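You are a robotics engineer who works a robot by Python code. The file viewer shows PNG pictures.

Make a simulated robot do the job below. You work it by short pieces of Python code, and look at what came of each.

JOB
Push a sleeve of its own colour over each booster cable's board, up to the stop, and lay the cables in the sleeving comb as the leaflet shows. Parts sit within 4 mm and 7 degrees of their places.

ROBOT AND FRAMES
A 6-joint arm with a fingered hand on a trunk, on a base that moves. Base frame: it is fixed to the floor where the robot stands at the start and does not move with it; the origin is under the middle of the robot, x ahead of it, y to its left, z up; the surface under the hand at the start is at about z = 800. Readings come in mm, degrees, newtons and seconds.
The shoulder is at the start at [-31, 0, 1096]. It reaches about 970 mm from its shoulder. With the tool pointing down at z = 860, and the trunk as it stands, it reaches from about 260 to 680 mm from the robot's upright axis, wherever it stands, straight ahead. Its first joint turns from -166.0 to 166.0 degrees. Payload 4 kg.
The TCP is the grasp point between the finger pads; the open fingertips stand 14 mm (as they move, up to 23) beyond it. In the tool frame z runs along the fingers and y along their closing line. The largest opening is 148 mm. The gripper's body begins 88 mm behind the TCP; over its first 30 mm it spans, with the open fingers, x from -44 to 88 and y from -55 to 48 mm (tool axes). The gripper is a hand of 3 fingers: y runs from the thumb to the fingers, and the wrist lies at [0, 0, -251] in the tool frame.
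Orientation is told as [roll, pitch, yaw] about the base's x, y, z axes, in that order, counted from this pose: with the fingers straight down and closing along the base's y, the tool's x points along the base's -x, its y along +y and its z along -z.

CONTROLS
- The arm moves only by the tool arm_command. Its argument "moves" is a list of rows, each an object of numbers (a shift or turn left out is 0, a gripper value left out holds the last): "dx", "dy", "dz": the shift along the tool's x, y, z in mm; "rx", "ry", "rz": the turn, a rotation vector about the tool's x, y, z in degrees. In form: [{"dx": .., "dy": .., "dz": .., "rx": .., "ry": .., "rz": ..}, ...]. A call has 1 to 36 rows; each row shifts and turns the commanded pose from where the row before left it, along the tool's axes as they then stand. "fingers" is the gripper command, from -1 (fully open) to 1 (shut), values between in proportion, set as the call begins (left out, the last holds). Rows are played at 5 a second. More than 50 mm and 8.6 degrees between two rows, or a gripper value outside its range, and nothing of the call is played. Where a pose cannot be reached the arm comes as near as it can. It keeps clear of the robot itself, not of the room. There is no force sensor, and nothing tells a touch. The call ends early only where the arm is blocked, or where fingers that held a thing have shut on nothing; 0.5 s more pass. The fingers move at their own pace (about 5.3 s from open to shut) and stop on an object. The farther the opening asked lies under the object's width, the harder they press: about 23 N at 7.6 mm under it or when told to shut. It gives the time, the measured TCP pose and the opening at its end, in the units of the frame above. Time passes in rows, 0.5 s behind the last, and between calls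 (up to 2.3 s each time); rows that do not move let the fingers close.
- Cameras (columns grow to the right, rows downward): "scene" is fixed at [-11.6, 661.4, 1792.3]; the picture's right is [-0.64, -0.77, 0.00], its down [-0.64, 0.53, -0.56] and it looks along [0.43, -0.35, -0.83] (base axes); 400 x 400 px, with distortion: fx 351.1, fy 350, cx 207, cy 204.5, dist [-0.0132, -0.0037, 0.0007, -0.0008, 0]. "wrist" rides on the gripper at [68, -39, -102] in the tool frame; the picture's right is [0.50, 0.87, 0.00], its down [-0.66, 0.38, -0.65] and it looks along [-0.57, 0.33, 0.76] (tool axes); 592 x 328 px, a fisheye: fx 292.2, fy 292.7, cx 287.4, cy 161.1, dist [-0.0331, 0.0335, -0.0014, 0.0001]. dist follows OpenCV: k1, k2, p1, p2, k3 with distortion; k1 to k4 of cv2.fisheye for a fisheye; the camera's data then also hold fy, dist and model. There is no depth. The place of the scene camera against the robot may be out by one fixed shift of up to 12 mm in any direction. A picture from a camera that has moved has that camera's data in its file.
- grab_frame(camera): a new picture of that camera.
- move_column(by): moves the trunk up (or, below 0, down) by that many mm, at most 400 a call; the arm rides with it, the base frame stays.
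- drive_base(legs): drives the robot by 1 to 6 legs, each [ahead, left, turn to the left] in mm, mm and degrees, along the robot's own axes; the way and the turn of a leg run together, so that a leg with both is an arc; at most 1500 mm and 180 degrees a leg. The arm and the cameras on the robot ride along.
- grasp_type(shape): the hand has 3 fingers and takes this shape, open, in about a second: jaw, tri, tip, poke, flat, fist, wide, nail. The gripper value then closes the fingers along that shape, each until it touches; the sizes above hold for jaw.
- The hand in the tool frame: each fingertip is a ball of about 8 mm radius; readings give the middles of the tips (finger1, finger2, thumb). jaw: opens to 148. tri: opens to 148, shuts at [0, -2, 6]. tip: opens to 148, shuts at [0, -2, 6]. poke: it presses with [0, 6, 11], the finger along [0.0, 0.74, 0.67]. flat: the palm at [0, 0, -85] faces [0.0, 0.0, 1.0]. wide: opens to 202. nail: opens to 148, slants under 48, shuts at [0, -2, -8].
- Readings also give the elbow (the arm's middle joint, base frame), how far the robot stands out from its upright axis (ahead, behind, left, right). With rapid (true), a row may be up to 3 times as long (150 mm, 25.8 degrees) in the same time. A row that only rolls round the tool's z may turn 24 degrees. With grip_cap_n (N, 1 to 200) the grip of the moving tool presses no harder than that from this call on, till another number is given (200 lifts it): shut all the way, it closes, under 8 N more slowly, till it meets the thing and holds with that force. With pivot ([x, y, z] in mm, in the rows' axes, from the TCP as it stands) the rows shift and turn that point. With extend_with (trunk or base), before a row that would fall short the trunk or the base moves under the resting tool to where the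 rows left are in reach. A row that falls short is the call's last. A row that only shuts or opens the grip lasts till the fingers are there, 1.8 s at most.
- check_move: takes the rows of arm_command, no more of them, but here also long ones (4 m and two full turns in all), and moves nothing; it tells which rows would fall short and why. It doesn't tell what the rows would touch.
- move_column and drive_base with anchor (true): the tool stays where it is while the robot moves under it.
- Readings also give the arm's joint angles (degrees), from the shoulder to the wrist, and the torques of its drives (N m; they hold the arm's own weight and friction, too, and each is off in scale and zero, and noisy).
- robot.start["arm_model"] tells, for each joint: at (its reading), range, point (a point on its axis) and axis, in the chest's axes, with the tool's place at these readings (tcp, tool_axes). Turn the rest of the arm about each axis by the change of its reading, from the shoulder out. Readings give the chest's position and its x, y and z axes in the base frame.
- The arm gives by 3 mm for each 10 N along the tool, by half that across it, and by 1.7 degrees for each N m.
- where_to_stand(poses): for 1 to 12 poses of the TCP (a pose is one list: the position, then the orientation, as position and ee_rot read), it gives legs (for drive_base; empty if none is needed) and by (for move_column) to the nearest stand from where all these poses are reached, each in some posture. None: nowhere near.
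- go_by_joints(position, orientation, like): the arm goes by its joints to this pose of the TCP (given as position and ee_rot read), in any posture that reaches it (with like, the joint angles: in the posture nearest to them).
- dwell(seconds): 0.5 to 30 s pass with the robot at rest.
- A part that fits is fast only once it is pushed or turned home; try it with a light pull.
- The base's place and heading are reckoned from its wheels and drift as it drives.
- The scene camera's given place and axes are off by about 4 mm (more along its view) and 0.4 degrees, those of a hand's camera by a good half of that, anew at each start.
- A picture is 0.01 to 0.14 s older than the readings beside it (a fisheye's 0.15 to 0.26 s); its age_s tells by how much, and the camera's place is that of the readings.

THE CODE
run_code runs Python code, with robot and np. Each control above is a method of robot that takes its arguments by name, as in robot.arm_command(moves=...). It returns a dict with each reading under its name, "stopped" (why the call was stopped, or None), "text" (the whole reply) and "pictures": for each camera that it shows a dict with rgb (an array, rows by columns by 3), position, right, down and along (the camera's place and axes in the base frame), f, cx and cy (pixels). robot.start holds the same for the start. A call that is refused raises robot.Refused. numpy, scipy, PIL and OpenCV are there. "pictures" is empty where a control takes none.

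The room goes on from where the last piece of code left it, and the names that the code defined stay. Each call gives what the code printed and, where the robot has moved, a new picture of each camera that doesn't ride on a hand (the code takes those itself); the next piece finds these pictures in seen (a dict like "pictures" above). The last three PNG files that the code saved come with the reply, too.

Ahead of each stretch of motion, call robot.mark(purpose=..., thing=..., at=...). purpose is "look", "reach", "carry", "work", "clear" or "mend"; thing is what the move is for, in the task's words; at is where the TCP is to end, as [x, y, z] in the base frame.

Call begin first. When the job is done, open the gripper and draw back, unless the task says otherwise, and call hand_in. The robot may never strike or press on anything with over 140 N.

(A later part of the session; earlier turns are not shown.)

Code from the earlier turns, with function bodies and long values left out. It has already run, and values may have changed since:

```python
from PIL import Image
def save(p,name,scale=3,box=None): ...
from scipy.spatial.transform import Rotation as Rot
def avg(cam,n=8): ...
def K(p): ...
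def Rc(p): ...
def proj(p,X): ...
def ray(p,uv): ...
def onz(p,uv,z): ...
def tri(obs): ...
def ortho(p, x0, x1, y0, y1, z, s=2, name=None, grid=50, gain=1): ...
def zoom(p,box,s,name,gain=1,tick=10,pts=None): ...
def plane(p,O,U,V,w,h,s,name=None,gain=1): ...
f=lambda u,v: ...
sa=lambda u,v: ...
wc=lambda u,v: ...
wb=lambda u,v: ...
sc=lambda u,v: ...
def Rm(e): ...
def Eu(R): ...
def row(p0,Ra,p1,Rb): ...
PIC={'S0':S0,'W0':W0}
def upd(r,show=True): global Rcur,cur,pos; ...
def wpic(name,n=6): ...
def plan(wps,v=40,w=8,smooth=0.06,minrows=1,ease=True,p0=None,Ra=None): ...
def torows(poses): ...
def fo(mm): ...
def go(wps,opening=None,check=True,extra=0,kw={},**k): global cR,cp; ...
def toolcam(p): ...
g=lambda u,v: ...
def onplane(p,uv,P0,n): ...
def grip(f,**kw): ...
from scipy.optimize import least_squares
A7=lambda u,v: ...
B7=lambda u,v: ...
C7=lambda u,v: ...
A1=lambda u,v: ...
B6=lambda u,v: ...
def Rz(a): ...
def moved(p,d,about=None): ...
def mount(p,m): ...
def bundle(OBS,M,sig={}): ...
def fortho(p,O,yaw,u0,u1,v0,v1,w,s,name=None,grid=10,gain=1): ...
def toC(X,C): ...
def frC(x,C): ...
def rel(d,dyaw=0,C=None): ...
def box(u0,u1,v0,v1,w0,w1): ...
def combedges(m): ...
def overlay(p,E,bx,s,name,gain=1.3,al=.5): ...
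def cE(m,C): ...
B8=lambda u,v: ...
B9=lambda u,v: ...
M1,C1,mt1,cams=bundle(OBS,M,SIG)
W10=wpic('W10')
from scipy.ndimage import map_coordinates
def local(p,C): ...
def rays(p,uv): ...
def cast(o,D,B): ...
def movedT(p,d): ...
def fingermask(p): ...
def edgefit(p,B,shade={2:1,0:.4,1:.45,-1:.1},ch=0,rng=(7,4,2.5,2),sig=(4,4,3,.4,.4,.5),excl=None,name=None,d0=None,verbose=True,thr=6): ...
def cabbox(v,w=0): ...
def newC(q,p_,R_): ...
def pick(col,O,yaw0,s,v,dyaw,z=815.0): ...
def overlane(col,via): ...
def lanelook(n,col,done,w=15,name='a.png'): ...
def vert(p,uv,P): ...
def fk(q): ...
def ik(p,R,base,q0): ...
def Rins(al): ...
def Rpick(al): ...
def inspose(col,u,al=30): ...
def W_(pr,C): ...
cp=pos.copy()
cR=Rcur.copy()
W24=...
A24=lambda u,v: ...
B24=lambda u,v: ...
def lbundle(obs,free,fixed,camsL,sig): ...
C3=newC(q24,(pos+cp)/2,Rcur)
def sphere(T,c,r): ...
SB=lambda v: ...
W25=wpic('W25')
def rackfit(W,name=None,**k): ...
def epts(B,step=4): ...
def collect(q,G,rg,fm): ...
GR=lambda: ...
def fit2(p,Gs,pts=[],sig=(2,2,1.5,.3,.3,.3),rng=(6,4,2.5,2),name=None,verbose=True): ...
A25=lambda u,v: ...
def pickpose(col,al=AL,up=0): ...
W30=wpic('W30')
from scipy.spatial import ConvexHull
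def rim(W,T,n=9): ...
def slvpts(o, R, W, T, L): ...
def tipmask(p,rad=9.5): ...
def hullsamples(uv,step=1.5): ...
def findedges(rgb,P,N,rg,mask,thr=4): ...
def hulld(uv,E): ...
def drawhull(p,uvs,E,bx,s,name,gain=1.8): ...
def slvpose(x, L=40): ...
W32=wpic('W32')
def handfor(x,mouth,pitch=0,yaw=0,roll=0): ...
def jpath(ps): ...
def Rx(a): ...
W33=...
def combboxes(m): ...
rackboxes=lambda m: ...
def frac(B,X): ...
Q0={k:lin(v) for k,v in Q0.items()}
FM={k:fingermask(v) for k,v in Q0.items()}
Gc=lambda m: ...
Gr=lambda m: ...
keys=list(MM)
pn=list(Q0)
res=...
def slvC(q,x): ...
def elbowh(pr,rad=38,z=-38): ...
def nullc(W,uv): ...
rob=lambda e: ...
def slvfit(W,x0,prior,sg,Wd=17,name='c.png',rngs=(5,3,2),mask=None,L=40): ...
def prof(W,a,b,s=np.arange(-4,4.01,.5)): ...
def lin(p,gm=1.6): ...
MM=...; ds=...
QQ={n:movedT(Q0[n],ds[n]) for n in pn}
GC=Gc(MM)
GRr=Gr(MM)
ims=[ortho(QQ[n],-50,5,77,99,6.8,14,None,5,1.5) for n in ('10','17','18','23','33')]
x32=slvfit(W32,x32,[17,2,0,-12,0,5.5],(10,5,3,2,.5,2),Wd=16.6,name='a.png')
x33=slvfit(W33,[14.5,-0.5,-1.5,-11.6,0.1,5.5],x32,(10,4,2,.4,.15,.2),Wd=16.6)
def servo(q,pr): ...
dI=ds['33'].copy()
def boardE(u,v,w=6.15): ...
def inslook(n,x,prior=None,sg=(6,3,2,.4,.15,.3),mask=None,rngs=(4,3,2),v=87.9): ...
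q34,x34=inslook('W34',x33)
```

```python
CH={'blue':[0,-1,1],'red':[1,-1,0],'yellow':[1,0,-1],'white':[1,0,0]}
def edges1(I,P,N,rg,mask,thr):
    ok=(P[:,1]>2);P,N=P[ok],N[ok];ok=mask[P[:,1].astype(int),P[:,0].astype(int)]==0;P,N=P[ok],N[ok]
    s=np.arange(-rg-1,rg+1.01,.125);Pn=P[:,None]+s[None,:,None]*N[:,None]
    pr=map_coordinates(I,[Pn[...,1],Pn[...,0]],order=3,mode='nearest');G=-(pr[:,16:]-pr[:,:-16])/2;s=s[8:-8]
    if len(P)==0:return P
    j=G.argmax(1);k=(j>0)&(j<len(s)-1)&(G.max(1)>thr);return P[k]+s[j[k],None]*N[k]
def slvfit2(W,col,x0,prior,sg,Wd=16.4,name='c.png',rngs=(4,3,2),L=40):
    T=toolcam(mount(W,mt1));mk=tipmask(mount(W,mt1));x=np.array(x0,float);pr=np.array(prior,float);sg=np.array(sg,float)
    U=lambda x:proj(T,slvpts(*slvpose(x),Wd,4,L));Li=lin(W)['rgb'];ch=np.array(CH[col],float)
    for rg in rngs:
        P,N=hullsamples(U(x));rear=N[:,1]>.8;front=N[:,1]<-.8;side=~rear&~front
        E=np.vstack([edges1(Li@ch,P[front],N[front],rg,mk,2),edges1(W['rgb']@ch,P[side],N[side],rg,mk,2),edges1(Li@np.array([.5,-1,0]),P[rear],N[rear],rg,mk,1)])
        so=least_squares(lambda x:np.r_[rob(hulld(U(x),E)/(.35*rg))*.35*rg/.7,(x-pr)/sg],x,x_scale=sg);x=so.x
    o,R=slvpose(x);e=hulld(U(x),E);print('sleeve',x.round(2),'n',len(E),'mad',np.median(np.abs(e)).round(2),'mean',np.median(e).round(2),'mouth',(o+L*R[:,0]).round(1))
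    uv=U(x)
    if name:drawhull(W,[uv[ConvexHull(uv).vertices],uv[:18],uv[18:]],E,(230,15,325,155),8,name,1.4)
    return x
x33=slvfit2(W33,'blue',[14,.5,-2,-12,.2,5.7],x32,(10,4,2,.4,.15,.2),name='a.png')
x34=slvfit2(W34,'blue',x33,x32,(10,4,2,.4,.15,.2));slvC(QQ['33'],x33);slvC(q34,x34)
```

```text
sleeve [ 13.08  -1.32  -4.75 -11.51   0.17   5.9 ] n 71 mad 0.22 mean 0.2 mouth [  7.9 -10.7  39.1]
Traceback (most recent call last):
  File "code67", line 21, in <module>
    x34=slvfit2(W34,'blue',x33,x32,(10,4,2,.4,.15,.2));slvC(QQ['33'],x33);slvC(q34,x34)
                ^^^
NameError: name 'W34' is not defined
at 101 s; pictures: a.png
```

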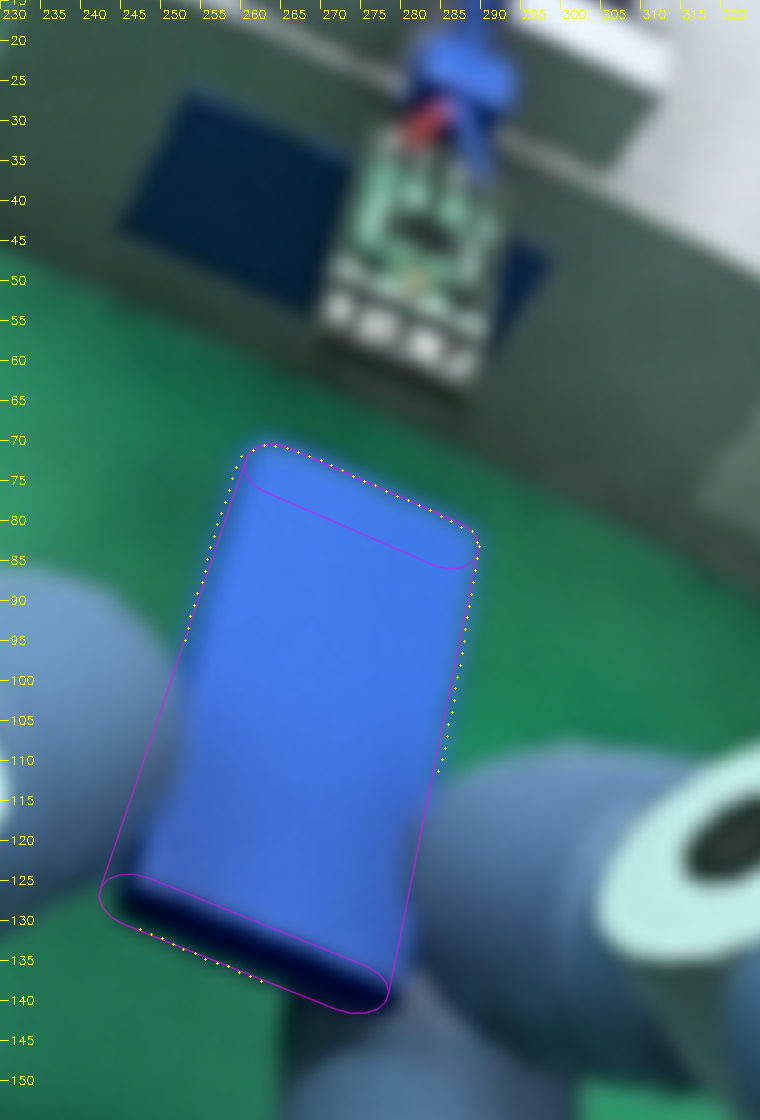

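```python
def slvfit2(W,col,x0,prior,sg,name='c.png',rngs=(4,3,2),L=40,usefront=True):
    T=toolcam(mount(W,mt1));mk=tipmask(mount(W,mt1));x=np.r_[x0,16.8];pr=np.r_[prior,16.8];sg=np.r_[sg,.6]
    U=lambda x:proj(T,slvpts(*slvpose(x),x[6],4,L));Li=lin(W)['rgb'];ch=np.array(CH[col],float)
    for rg in rngs:
        P,N=hullsamples(U(x));rear=N[:,1]>.8;front=N[:,1]<-.8;side=~rear&~front
        E=np.vstack([edges1(Li@ch,P[front&usefront],N[front&usefront],rg,mk,2),edges1(W['rgb']@ch,P[side],N[side],rg,mk,2),edges1(Li@np.array([1. if col!='blue' else 0,-1,0]),P[rear],N[rear],rg,mk,1)])
        so=least_squares(lambda x:np.r_[rob(hulld(U(x),E)/(.5*rg))*.5*rg/.7,(x-pr)/sg],x,x_scale=sg);x=so.x
    o,R=slvpose(x);e=hulld(U(x),E);print('sleeve',x.round(2),'n',len(E),'mad',np.median(np.abs(e)).round(2),'mouth',(o+L*R[:,0]).round(1))
    uv=U(x)
    if name:drawhull(W,[uv[ConvexHull(uv).vertices],uv[:18],uv[18:]],E,(230,15,325,155),8,name,1.4)
    return x[:6]
x33=slvfit2(W33,'blue',[14,.5,-2,-12,.2,5.7],x32,(10,4,2,.4,.15,.2),name=None)
x34=slvfit2(PIC['W34'],'blue',x33,x32,(10,4,2,.4,.15,.2));slvC(QQ['33'],x33);slvC(q34,x34)
```

```text
sleeve [ 13.05  -1.1   -3.51 -11.39   0.13   5.88  16.98] n 70 mad 0.14 mouth [  7.9 -10.7  39.2]
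sleeve [ 13.42   0.79  -3.84 -12.65  -0.33   6.65  17.06] n 73 mad 0.14 mouth [  7.4 -13.1  38.5]
mouth [-58.07  87.25   6.07] yaw,pitch,roll [-1.9  6.1 -1.2]
mouth [-47.31  88.43   6.58] yaw,pitch,roll [ 1.   1.3 -0.1]
at 101 s; pictures: c.png
```

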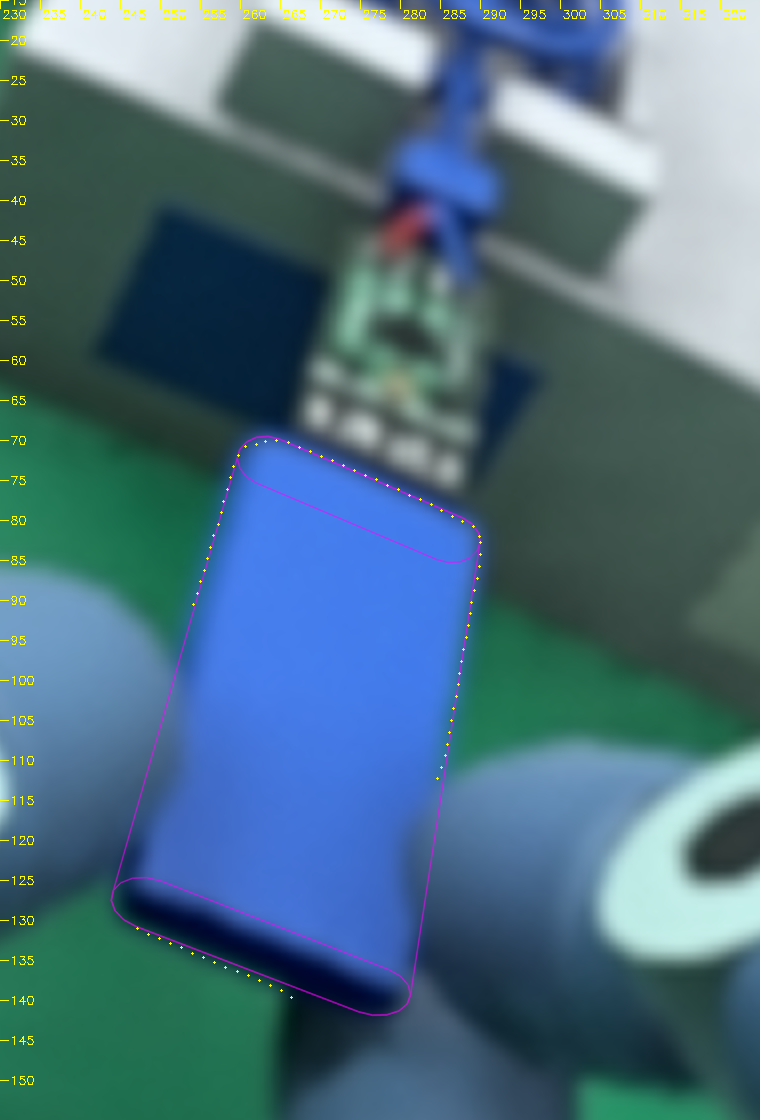

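```python
Ts=[toolcam(v) for k,v in PIC.items() if k[0] in 'WG']
Pp=np.array([t['position'] for t in Ts]);print(Pp.mean(0),Pp.std(0),toolcam(W24)['position'],toolcam(W32)['position'],toolcam(W33)['position'],toolcam(PIC['W34'])['position'])
Rr=Rot.from_matrix([Rc(t) for t in Ts]);Rmean=Rr.mean();print((Rr*Rmean.inv()).as_rotvec(degrees=True).std(0))
TP=Pp.mean(0);TR=Rmean.as_matrix()
def mount(p,m):
    q=dict(p);q['position']=p['tcp']+p['R']@TP
    for k,v in zip(('right','down','along'),TR):q[k]=p['R']@v
    return moved(q,np.r_[p['R']@m[:3],p['R']@m[3:]])
x32=slvfit(W32,x32,[17,2,0,-12,0,5.5],(10,5,3,2,2,2),Wd=16.6,name=None)
T=toolcam(mount(W24,mt1))
overlay(T,sum([sphere(T,np.array([32.1*np.cos(a),32.1*np.sin(a),6]),8.5) for a in np.radians([30,150,270])],[]),(170,60,400,240),5,'b.png',1.6,.8)
# sleeve in the slot, gripped: pose known from the rack
q30=fit2(lin(local(mount(W30,mt1),C3)),[GC,GRr],sig=(3,3,3,.3,.3,.3));
x30=slvfit(W30,[25,5,0,-12.5,0,6],[25,5,0,-12,0,5.5],(1.5,5,3,2,2,2),Wd=16.6,name='a.png',rngs=(3,2,2),mask=(np.arange(328)[:,None]<97)*np.ones((1,592),np.uint8))
o,Rs=slvpose(x30);print('rear',q30['tcp']+q30['R']@o);slvC(q30,x30)
```

```text
[  68.09132     -39.60571183 -101.8018383 ] [0.82670937 0.79636819 0.96865805] [  67.9039834   -39.92650115 -101.43482412] [  68.91246563  -39.52474465 -101.00240908] [  67.97354597  -39.02240212 -100.115679  ] [  67.85482597  -40.5853477  -101.30889469]
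[0.09543949 0.09325097 0.06824591]
sleeve [ 16.91   1.96  -1.5  -12.26  -0.03   7.48] n 76 mad 0.12 mean 0.1 mouth [  9.4 -13.4  37.1]
fit n [37, 51] mad 0.12 d [0.47 0.21 1.02 0.11 0.07 0.34] tcp [ 32.11 215.19  13.63] rot [  -0.13  -26.27 -179.79] sd [0.32 0.26 0.29 0.1  0.17 0.15]
sleeve [ 25.23   3.55  -0.92 -12.62  -0.89   6.74] n 29 mad 0.09 mean 0.01 mouth [ 13.3 -14.7  36.4]
rear [ 28.66378316 227.36898671  15.01278702]
mouth [ 27.9  229.93 -24.9 ] yaw,pitch,roll [106.7  86.2 105.6]
at 101 s; pictures: b.png, a.png
```

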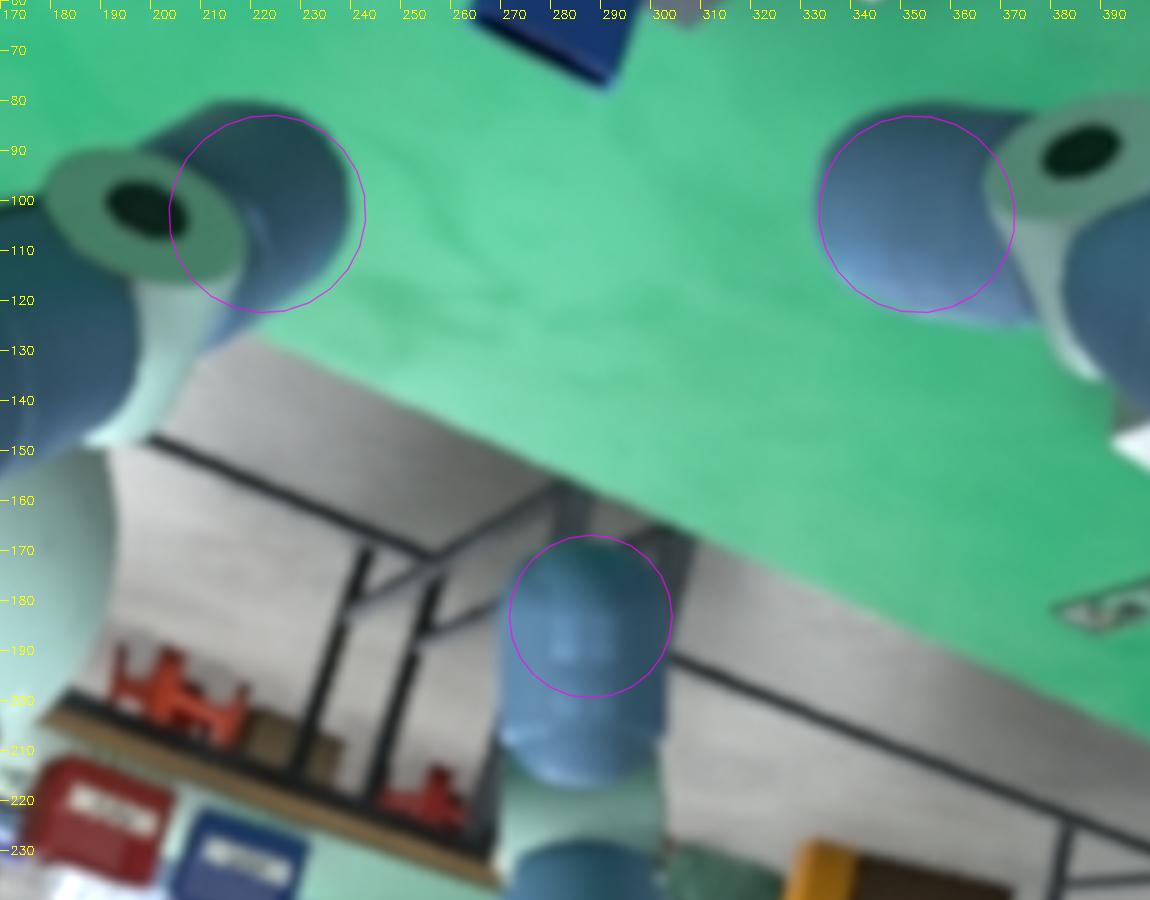

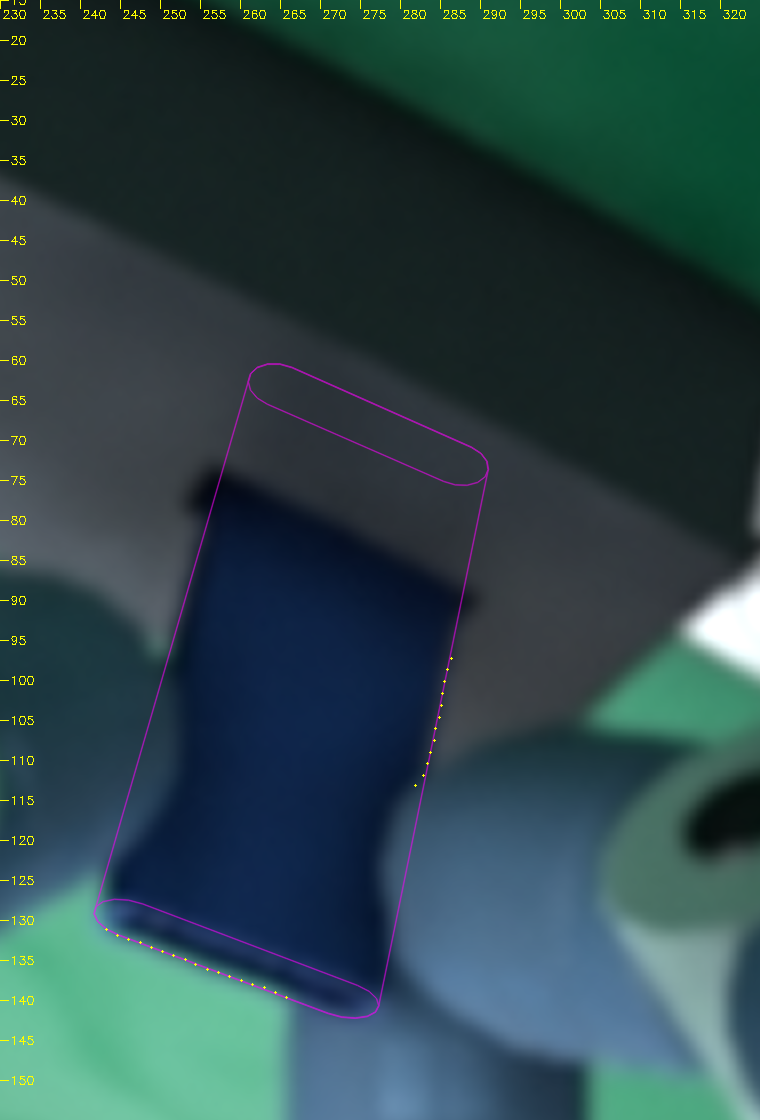

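```python
dI=np.array([0,0.5,1,0.05,0.3,0.3])
def insfit(W,col,x,prior,v,sg=(10,4,2,.4,.15,.25),**k):
    p=movedT(lin(local(mount(W,mt1),C3)),dI)
    q=fit2(p,[GC],sig=(2,2,2,.2,.2,.2),rng=(5,3,2,1.5));q['rgb']=W['rgb']
    x=slvfit2(W,col,x,prior,sg,**k);slvC(q,x)
    ortho(q,-62,12,v-16,v+16,6.95,13,'b.png',5,1.4)
    return q,x
q33,x33=insfit(W33,'blue',[13.5,.5,-2,-12,0,7.4],x32,88)
q34,x34=insfit(PIC['W34'],'blue',x33,x32,88)
```

```text
fit n [129] mad 0.24 d [ 0.77 -0.25  1.52 -0.06 -0.16 -0.15] tcp [-96.62  75.76  10.93] rot [ -7.1   70.86 172.06] sd [0.57 0.33 0.45 0.11 0.15 0.17]
sleeve [ 13.12  -0.14  -2.98 -12.2    0.01   7.4   17.03] n 70 mad 0.12 mouth [  7.4 -12.1  37.7]
mouth [-58.26  87.26   6.14] yaw,pitch,roll [-1.1  5.9 -0.7]
fit n [140] mad 0.25 d [-0.33  1.85  0.2  -0.01  0.03 -0.09] tcp [-86.08  75.94   8.  ] rot [-14.26  74.77 166.25] sd [0.42 0.27 0.31 0.09 0.11 0.13]
sleeve [ 13.85   0.15  -2.9  -12.16   0.02   7.35  17.14] n 71 mad 0.11 mouth [  7.8 -12.2  37.7]
mouth [-47.65  88.31   6.76] yaw,pitch,roll [0.2 0.9 0.8]
at 101 s; pictures: c.png, b.png
```

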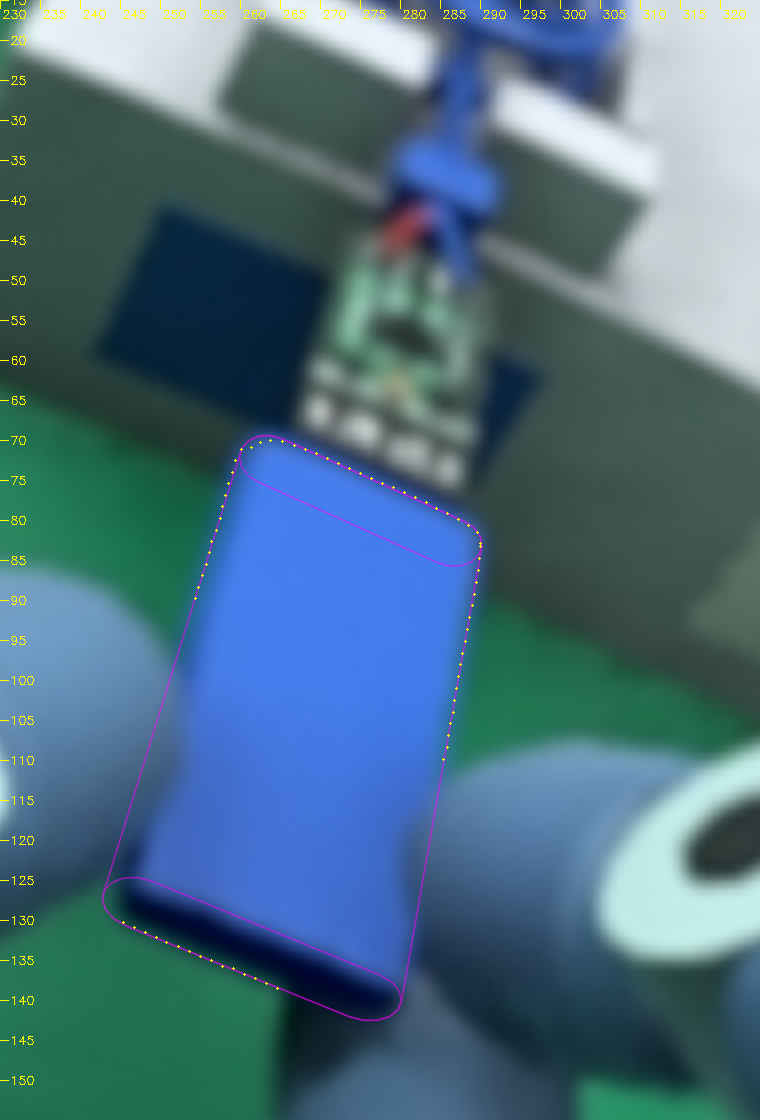

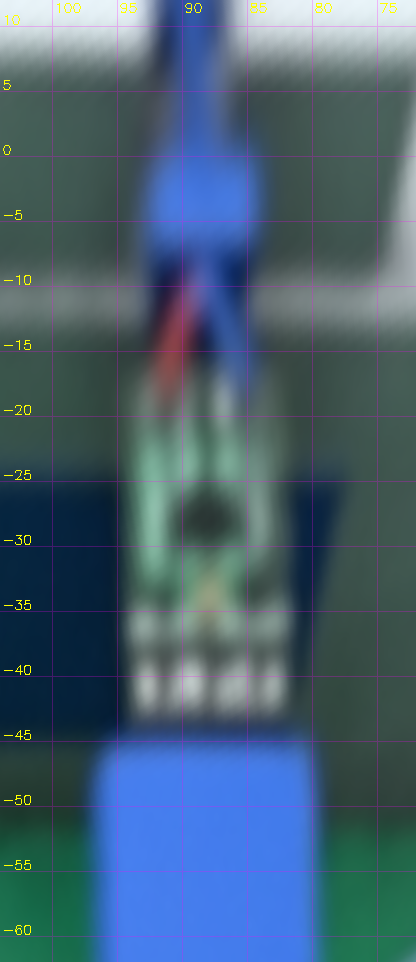

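```python
r=go([rel([1.5,-0.25,-0.45],0,C3),rel([6,-0.25,-0.45],0,C3)],v=1.5,extra=3,ease=False)
q35,x35=insfit(wpic('W35'),'blue',x34,x32,88)
```

```text
{'stopped': None, 't': 102.7, 'position': [348.7, 401.8, 841.9], 'ee_rot': [-14.4, 75.0, 174.3], 'gripper_width': 16.2, 'fingertips': [[2.9, 2.9, 6.4], [-5.9, 1.7, 4.9], [0.3, -25.8, 6.6]], 'joint angles': [57.1, 55.3, 0.0, 129.7, 113.7, 86.4, -92.3], 'joint torques': [2.87, -11.78, 0.53, 0.28, 0.07, 1.18, -0.09], 'robot x, y, heading': [-15.7, 647.9, -0.4]}
rows 8 err [-1.  -0.1  1. ] [ 0.  -0.1 -0.1]
fit n [141] mad 0.25 d [-0.54  0.37 -0.22 -0.03 -0.07 -0.07] tcp [-80.82  75.88   7.88] rot [-14.25  74.78 166.29] sd [0.42 0.25 0.32 0.09 0.12 0.13]
sleeve [ 14.12   0.31  -3.05 -12.11   0.03   7.34  17.15] n 70 mad 0.12 mouth [  8.  -12.3  37.7]
mouth [-42.37  88.3    6.8 ] yaw,pitch,roll [0.4 0.6 0.7]
at 103 s; pictures: scene, c.png, b.png
```

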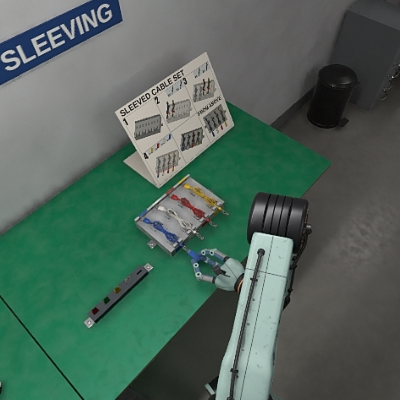

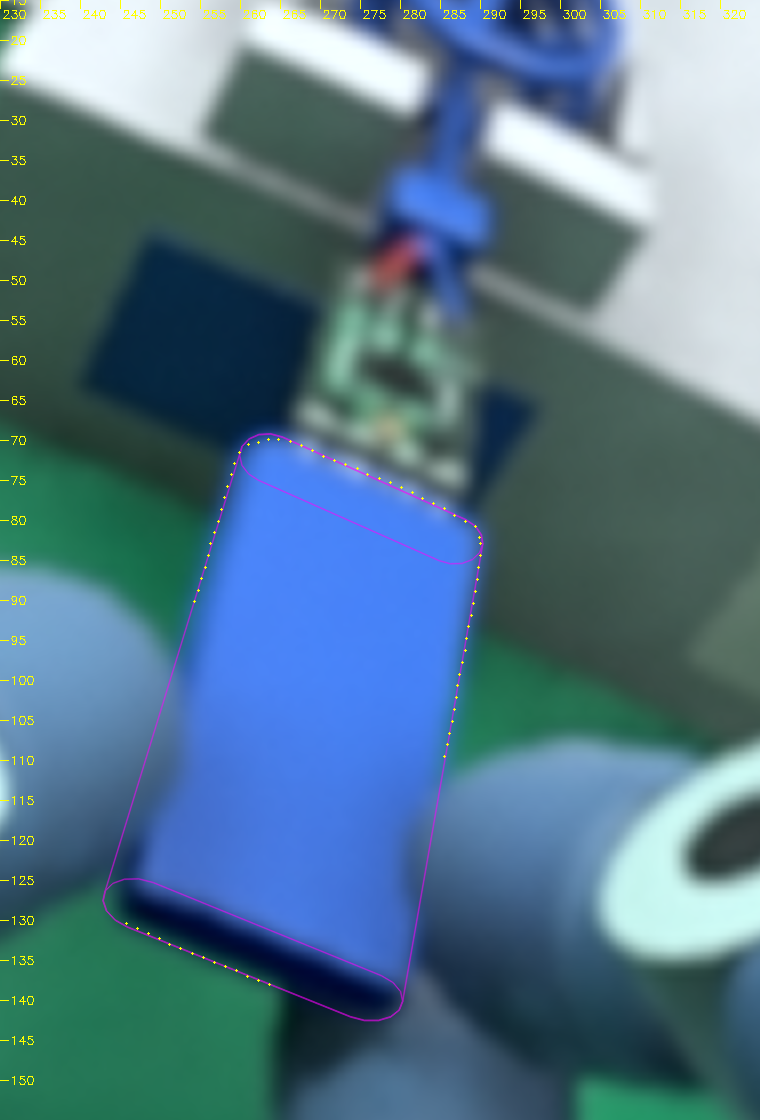

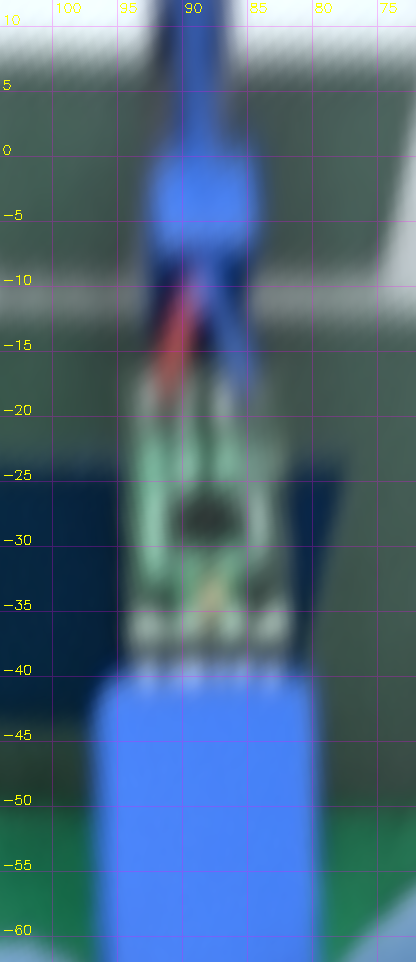

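```python
r=go([rel([10,0,-0.4],0,C3)],v=2.5,extra=3,ease=False)
q36,x36=insfit(wpic('W36'),'blue',x35,x32,88)
```

```text
{'stopped': None, 't': 104.4, 'position': [358.2, 403.3, 840.8], 'ee_rot': [-14.4, 75.1, 174.2], 'gripper_width': 16.1, 'fingertips': [[2.9, 2.9, 6.4], [-7.0, 0.6, 5.7], [0.3, -25.8, 6.6]], 'joint angles': [55.6, 55.2, 0.0, 129.0, 115.2, 86.2, -91.6], 'joint torques': [2.83, -11.88, 0.28, 0.21, 0.12, 1.17, -0.07], 'robot x, y, heading': [-15.7, 647.9, -0.4]}
rows 8 err [-1.4 -0.1  0.3] [ 0.  -0.2 -0.2]
fit n [138] mad 0.25 d [-0.24  0.14 -0.11 -0.01 -0.    0.01] tcp [-70.9   75.75   6.89] rot [-14.29  74.8  166.23] sd [0.37 0.22 0.29 0.09 0.11 0.12]
sleeve [ 15.36  -0.01  -3.67 -12.25   0.04   7.28  17.17] n 71 mad 0.11 mouth [  8.7 -12.2  37.5]
mouth [-32.39  88.07   6.55] yaw,pitch,roll [-0.  -0.6  0. ]
at 104 s; pictures: scene, c.png, b.png
```

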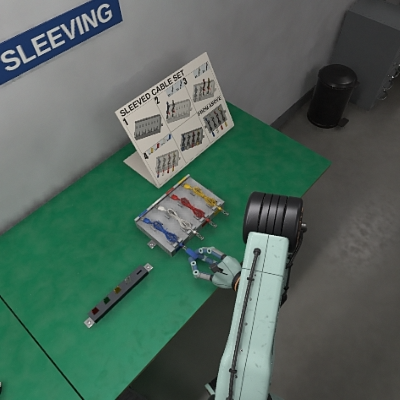

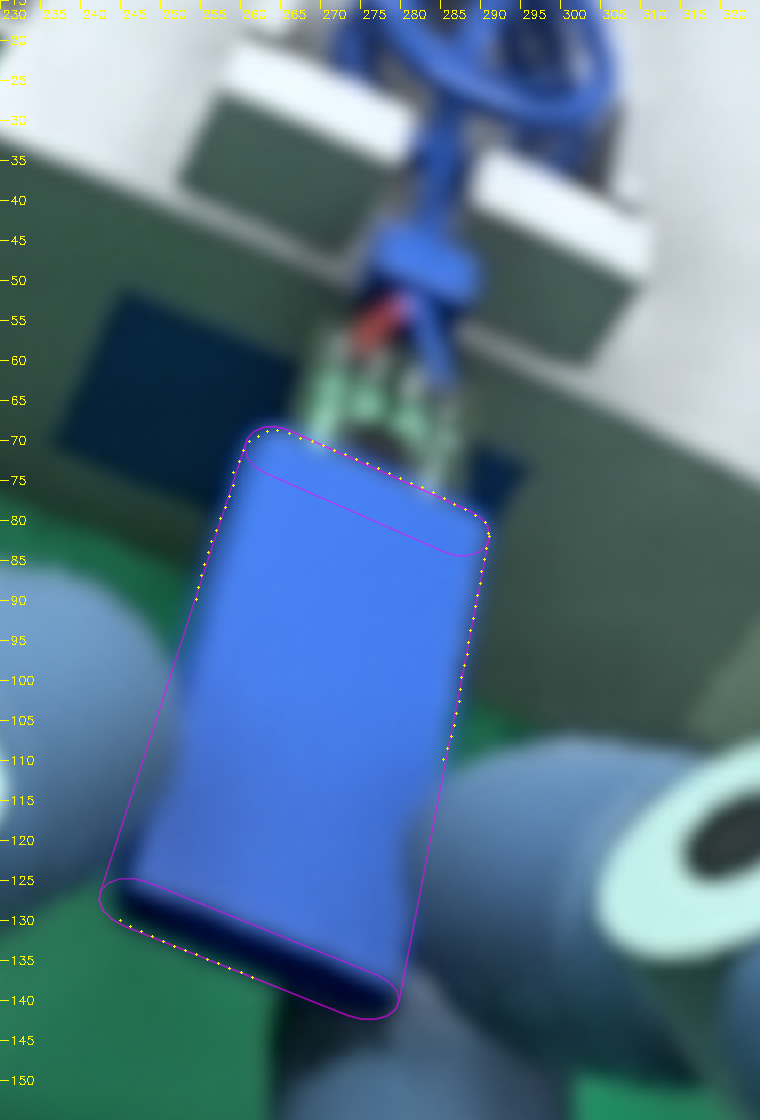

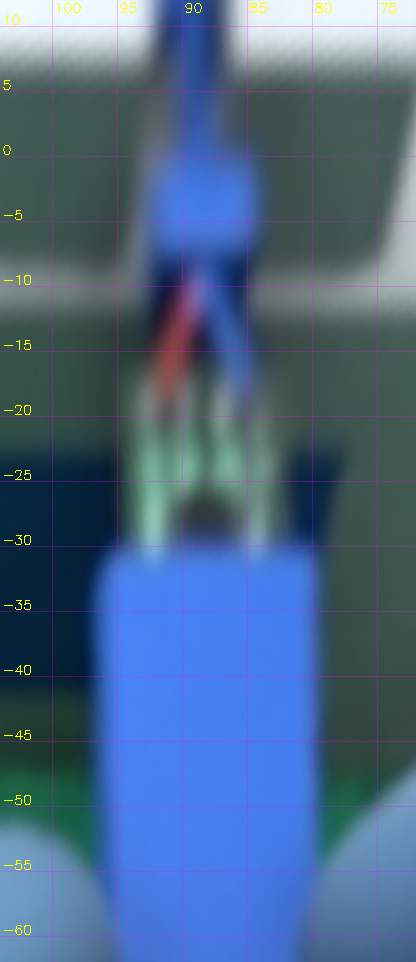

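```python
r=go([rel([20,0.2,0.1],0,C3)],v=4,extra=3,ease=False)
q37,x37=insfit(wpic('W37'),'blue',x36,x32,88)
```

```text
{'stopped': None, 't': 106.3, 'position': [378.5, 406.5, 839.8], 'ee_rot': [-14.4, 75.2, 174.2], 'gripper_width': 16.0, 'fingertips': [[2.9, 2.9, 6.4], [-5.8, 1.3, 4.5], [0.3, -25.8, 6.6]], 'joint angles': [52.6, 54.7, 0.0, 127.7, 118.1, 85.5, -89.8], 'joint torques': [2.41, -12.1, 0.34, -0.23, 0.11, 1.18, -0.12], 'robot x, y, heading': [-15.7, 647.9, -0.4]}
rows 9 err [-0.8 -0.  -0.8] [ 0.  -0.3 -0.2]
fit n [116] mad 0.24 d [ 0.12 -0.54  1.08  0.03  0.05  0.05] tcp [-49.99  75.27   7.09] rot [-14.36  74.85 166.2 ] sd [0.34 0.18 0.28 0.09 0.12 0.11]
sleeve [ 14.34   0.29  -3.85 -12.05   0.07   7.23  17.16] n 70 mad 0.13 mouth [  8.2 -12.2  37.7]
mouth [-11.43  87.63   6.22] yaw,pitch,roll [ 0.4  0.4 -0.1]
at 106 s; pictures: scene, c.png, b.png
```

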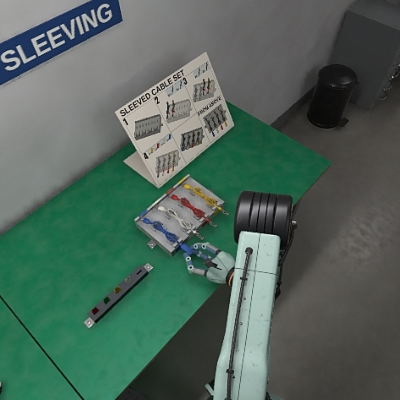

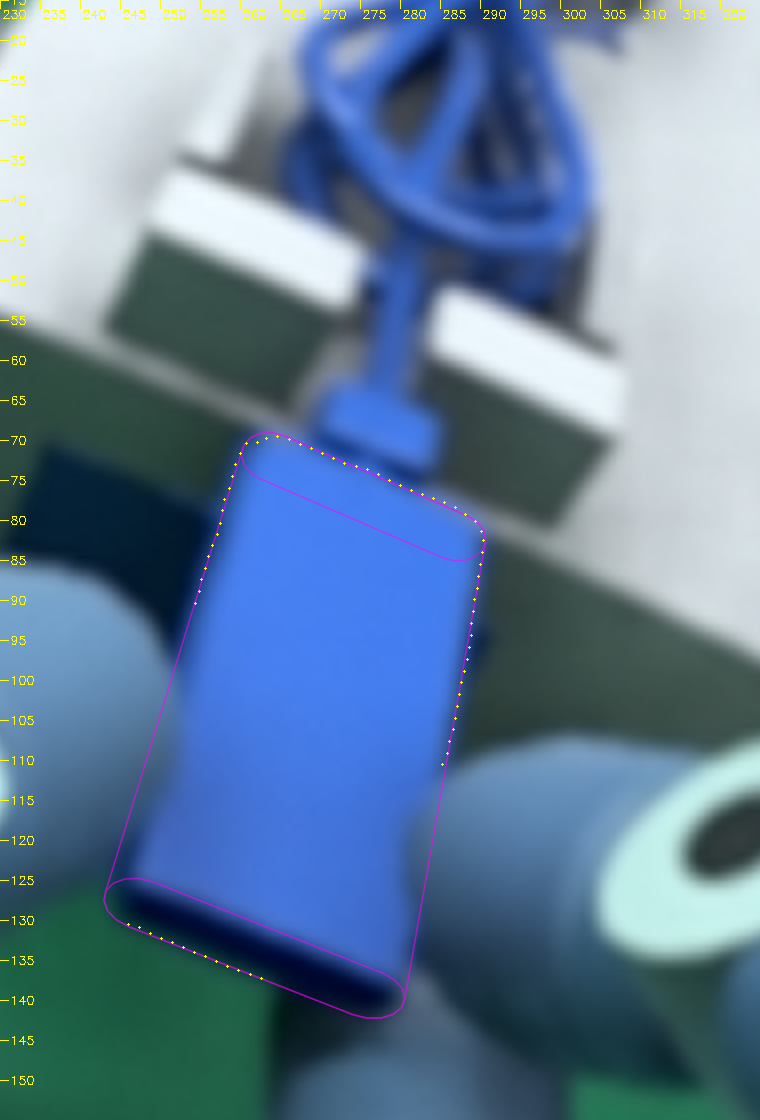

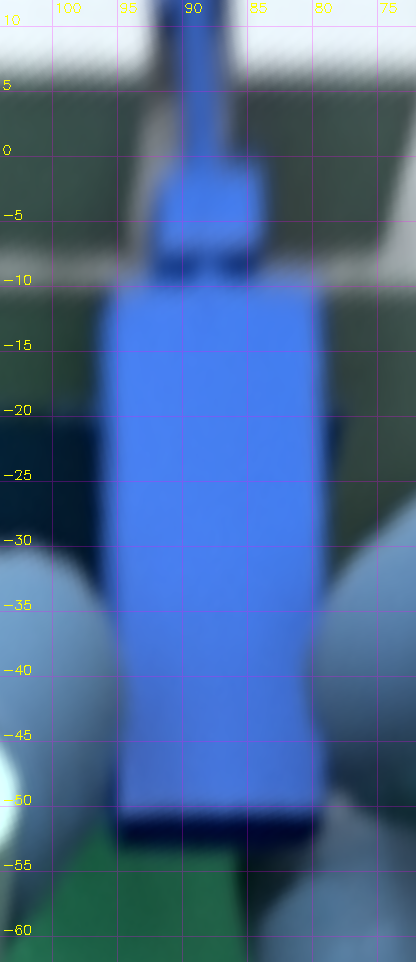

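```python
r=go([rel([4,0.3,0],0,C3)],v=1.3,extra=3,ease=False)
q38,x38=insfit(wpic('W38'),'blue',x37,x32,88,sg=(10,4,2,.4,.15,2))
ortho(q38,-20,175,60,120,8,6,'a.png',10,1.3)
```

```text
{'stopped': None, 't': 108.0, 'position': [383.1, 407.1, 840.9], 'ee_rot': [-14.6, 75.1, 174.3], 'gripper_width': 16.7, 'fingertips': [[2.4, 3.4, 6.5], [-6.5, 0.6, 4.4], [0.3, -25.8, 6.6]], 'joint angles': [52.1, 54.6, 0.0, 127.5, 118.5, 85.4, -89.6], 'joint torques': [1.93, -12.34, 0.4, -0.72, 0.15, 1.26, -0.07], 'robot x, y, heading': [-15.7, 647.9, -0.4]}
rows 7 err [-0.2 -0.3  0.3] [ 0.1 -0.2  0.1]
fit n [119] mad 0.13 d [-1.59  0.36  0.22 -0.02 -0.02 -0.14] tcp [-47.07  76.09   7.33] rot [-14.47  74.82 166.2 ] sd [0.33 0.18 0.27 0.09 0.11 0.11]
sleeve [ 14.02   1.06  -3.72 -11.55   0.     8.13  17.31] n 70 mad 0.16 mouth [  7.7 -12.1  36.9]
mouth [-9.44 88.45  6.17] yaw,pitch,roll [1.3 0.7 0. ]
at 108 s; pictures: scene, c.png, b.png, a.png
```

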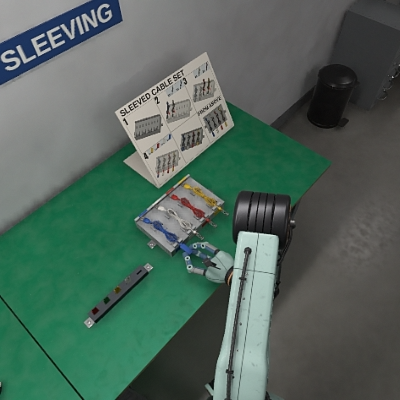

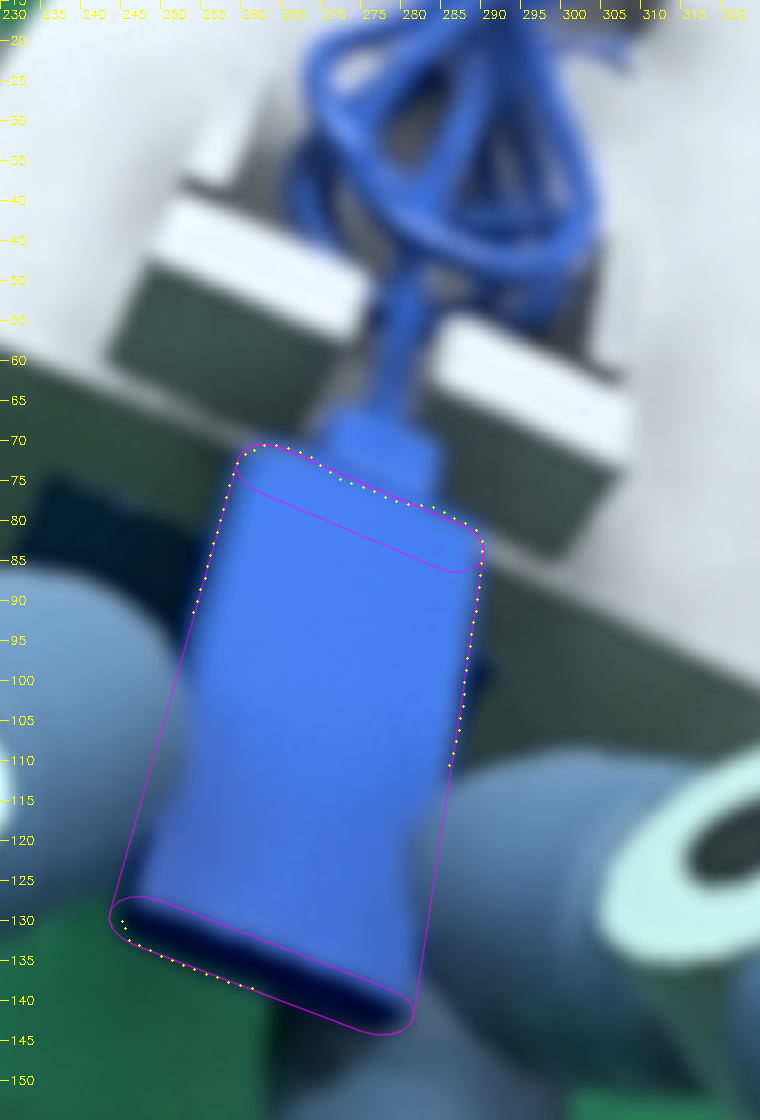

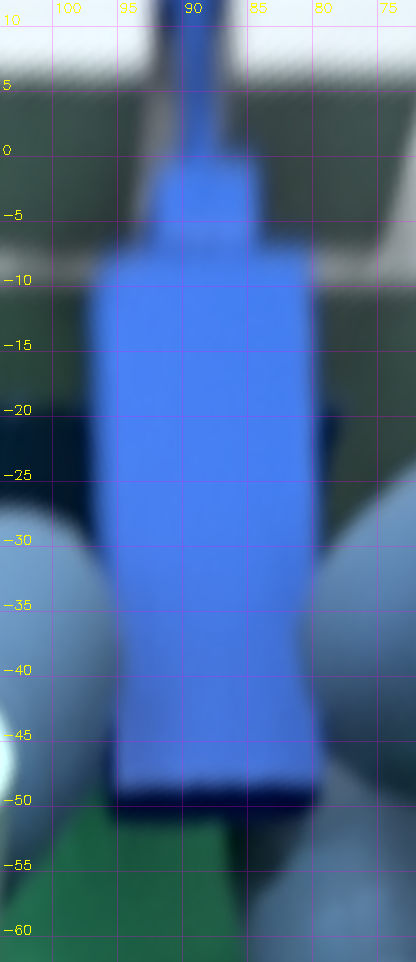

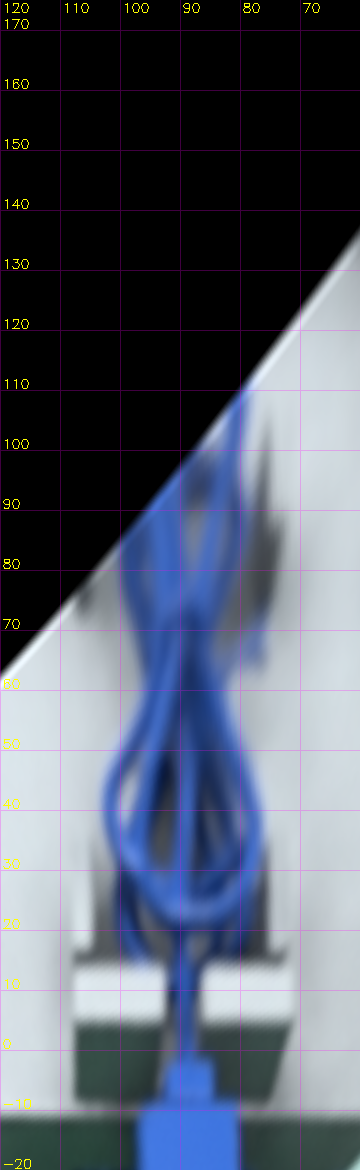

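```python
r=go([rel([1,0,0],0,C3)],v=1,extra=2,ease=False)
q39,x39=insfit(wpic('W39'),'blue',x38,x32,88,sg=(10,4,2,.4,.15,2),name=None)
r=go([rel([-4.2,0,0],0,C3)],v=1.5,extra=3,ease=False)
q40,x40=insfit(wpic('W40'),'blue',x39,x32,88,sg=(10,4,2,.4,.15,2))
Image.fromarray(np.hstack([ortho(q,-58,30,73,103,6.95,12,None,5,1.4) for q in(q37,q38,q39,q40)])).save('b.png')
```

```text
{'stopped': None, 't': 108.9, 'position': [383.4, 407.1, 841.0], 'ee_rot': [-14.6, 75.1, 174.3], 'gripper_width': 15.0, 'fingertips': [[1.5, 4.3, 5.8], [-5.8, 0.7, 5.6], [0.3, -24.9, 5.5]], 'joint angles': [52.0, 54.6, 0.0, 127.5, 118.5, 85.4, -89.6], 'joint torques': [1.11, -12.35, 0.52, -0.92, 0.14, 1.41, -0.08], 'robot x, y, heading': [-15.8, 647.9, -0.4]}
rows 3 err [-0.8 -0.4  0.4] [ 0.1 -0.2  0.1]
fit n [119] mad 0.23 d [-1.65  0.36  0.24 -0.03 -0.03 -0.16] tcp [-46.83  76.05   7.45] rot [-14.43  74.83 166.22] sd [0.33 0.18 0.27 0.09 0.11 0.11]
sleeve [ 13.97   0.16  -3.83 -11.71  -0.01   8.41  17.28] n 72 mad 0.24 mouth [  7.6 -11.8  36.7]
mouth [-9.48 88.05  6.27] yaw,pitch,roll [ 0.4  0.7 -0.1]
{'stopped': None, 't': 110.2, 'position': [380.2, 406.3, 840.4], 'ee_rot': [-14.4, 75.2, 174.3], 'gripper_width': 15.0, 'fingertips': [[3.5, 4.1, 7.3], [-5.4, 2.0, 4.6], [0.1, -25.8, 5.6]], 'joint angles': [52.4, 54.8, 0.0, 127.6, 118.3, 85.5, -89.8], 'joint torques': [2.49, -11.89, 0.27, 0.23, 0.17, 1.1, -0.09], 'robot x, y, heading': [-15.7, 647.9, -0.4]}
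rows 6 err [ 0.1 -0.6 -0.2] [ 0.  -0.3 -0.1]
fit n [115] mad 0.24 d [-0.62  0.4  -0.01  0.03  0.02 -0.06] tcp [-49.08  75.77   6.59] rot [-14.41  74.87 166.14] sd [0.33 0.17 0.27 0.09 0.12 0.11]
sleeve [ 14.81   0.81  -3.88 -11.61   0.     7.19  17.36] n 76 mad 0.14 mouth [  8.4 -12.1  37.7]
mouth [-10.48  87.96   5.91] yaw,pitch,roll [ 0.9 -0.1 -0.2]
at 110 s; pictures: scene, c.png, b.png
```

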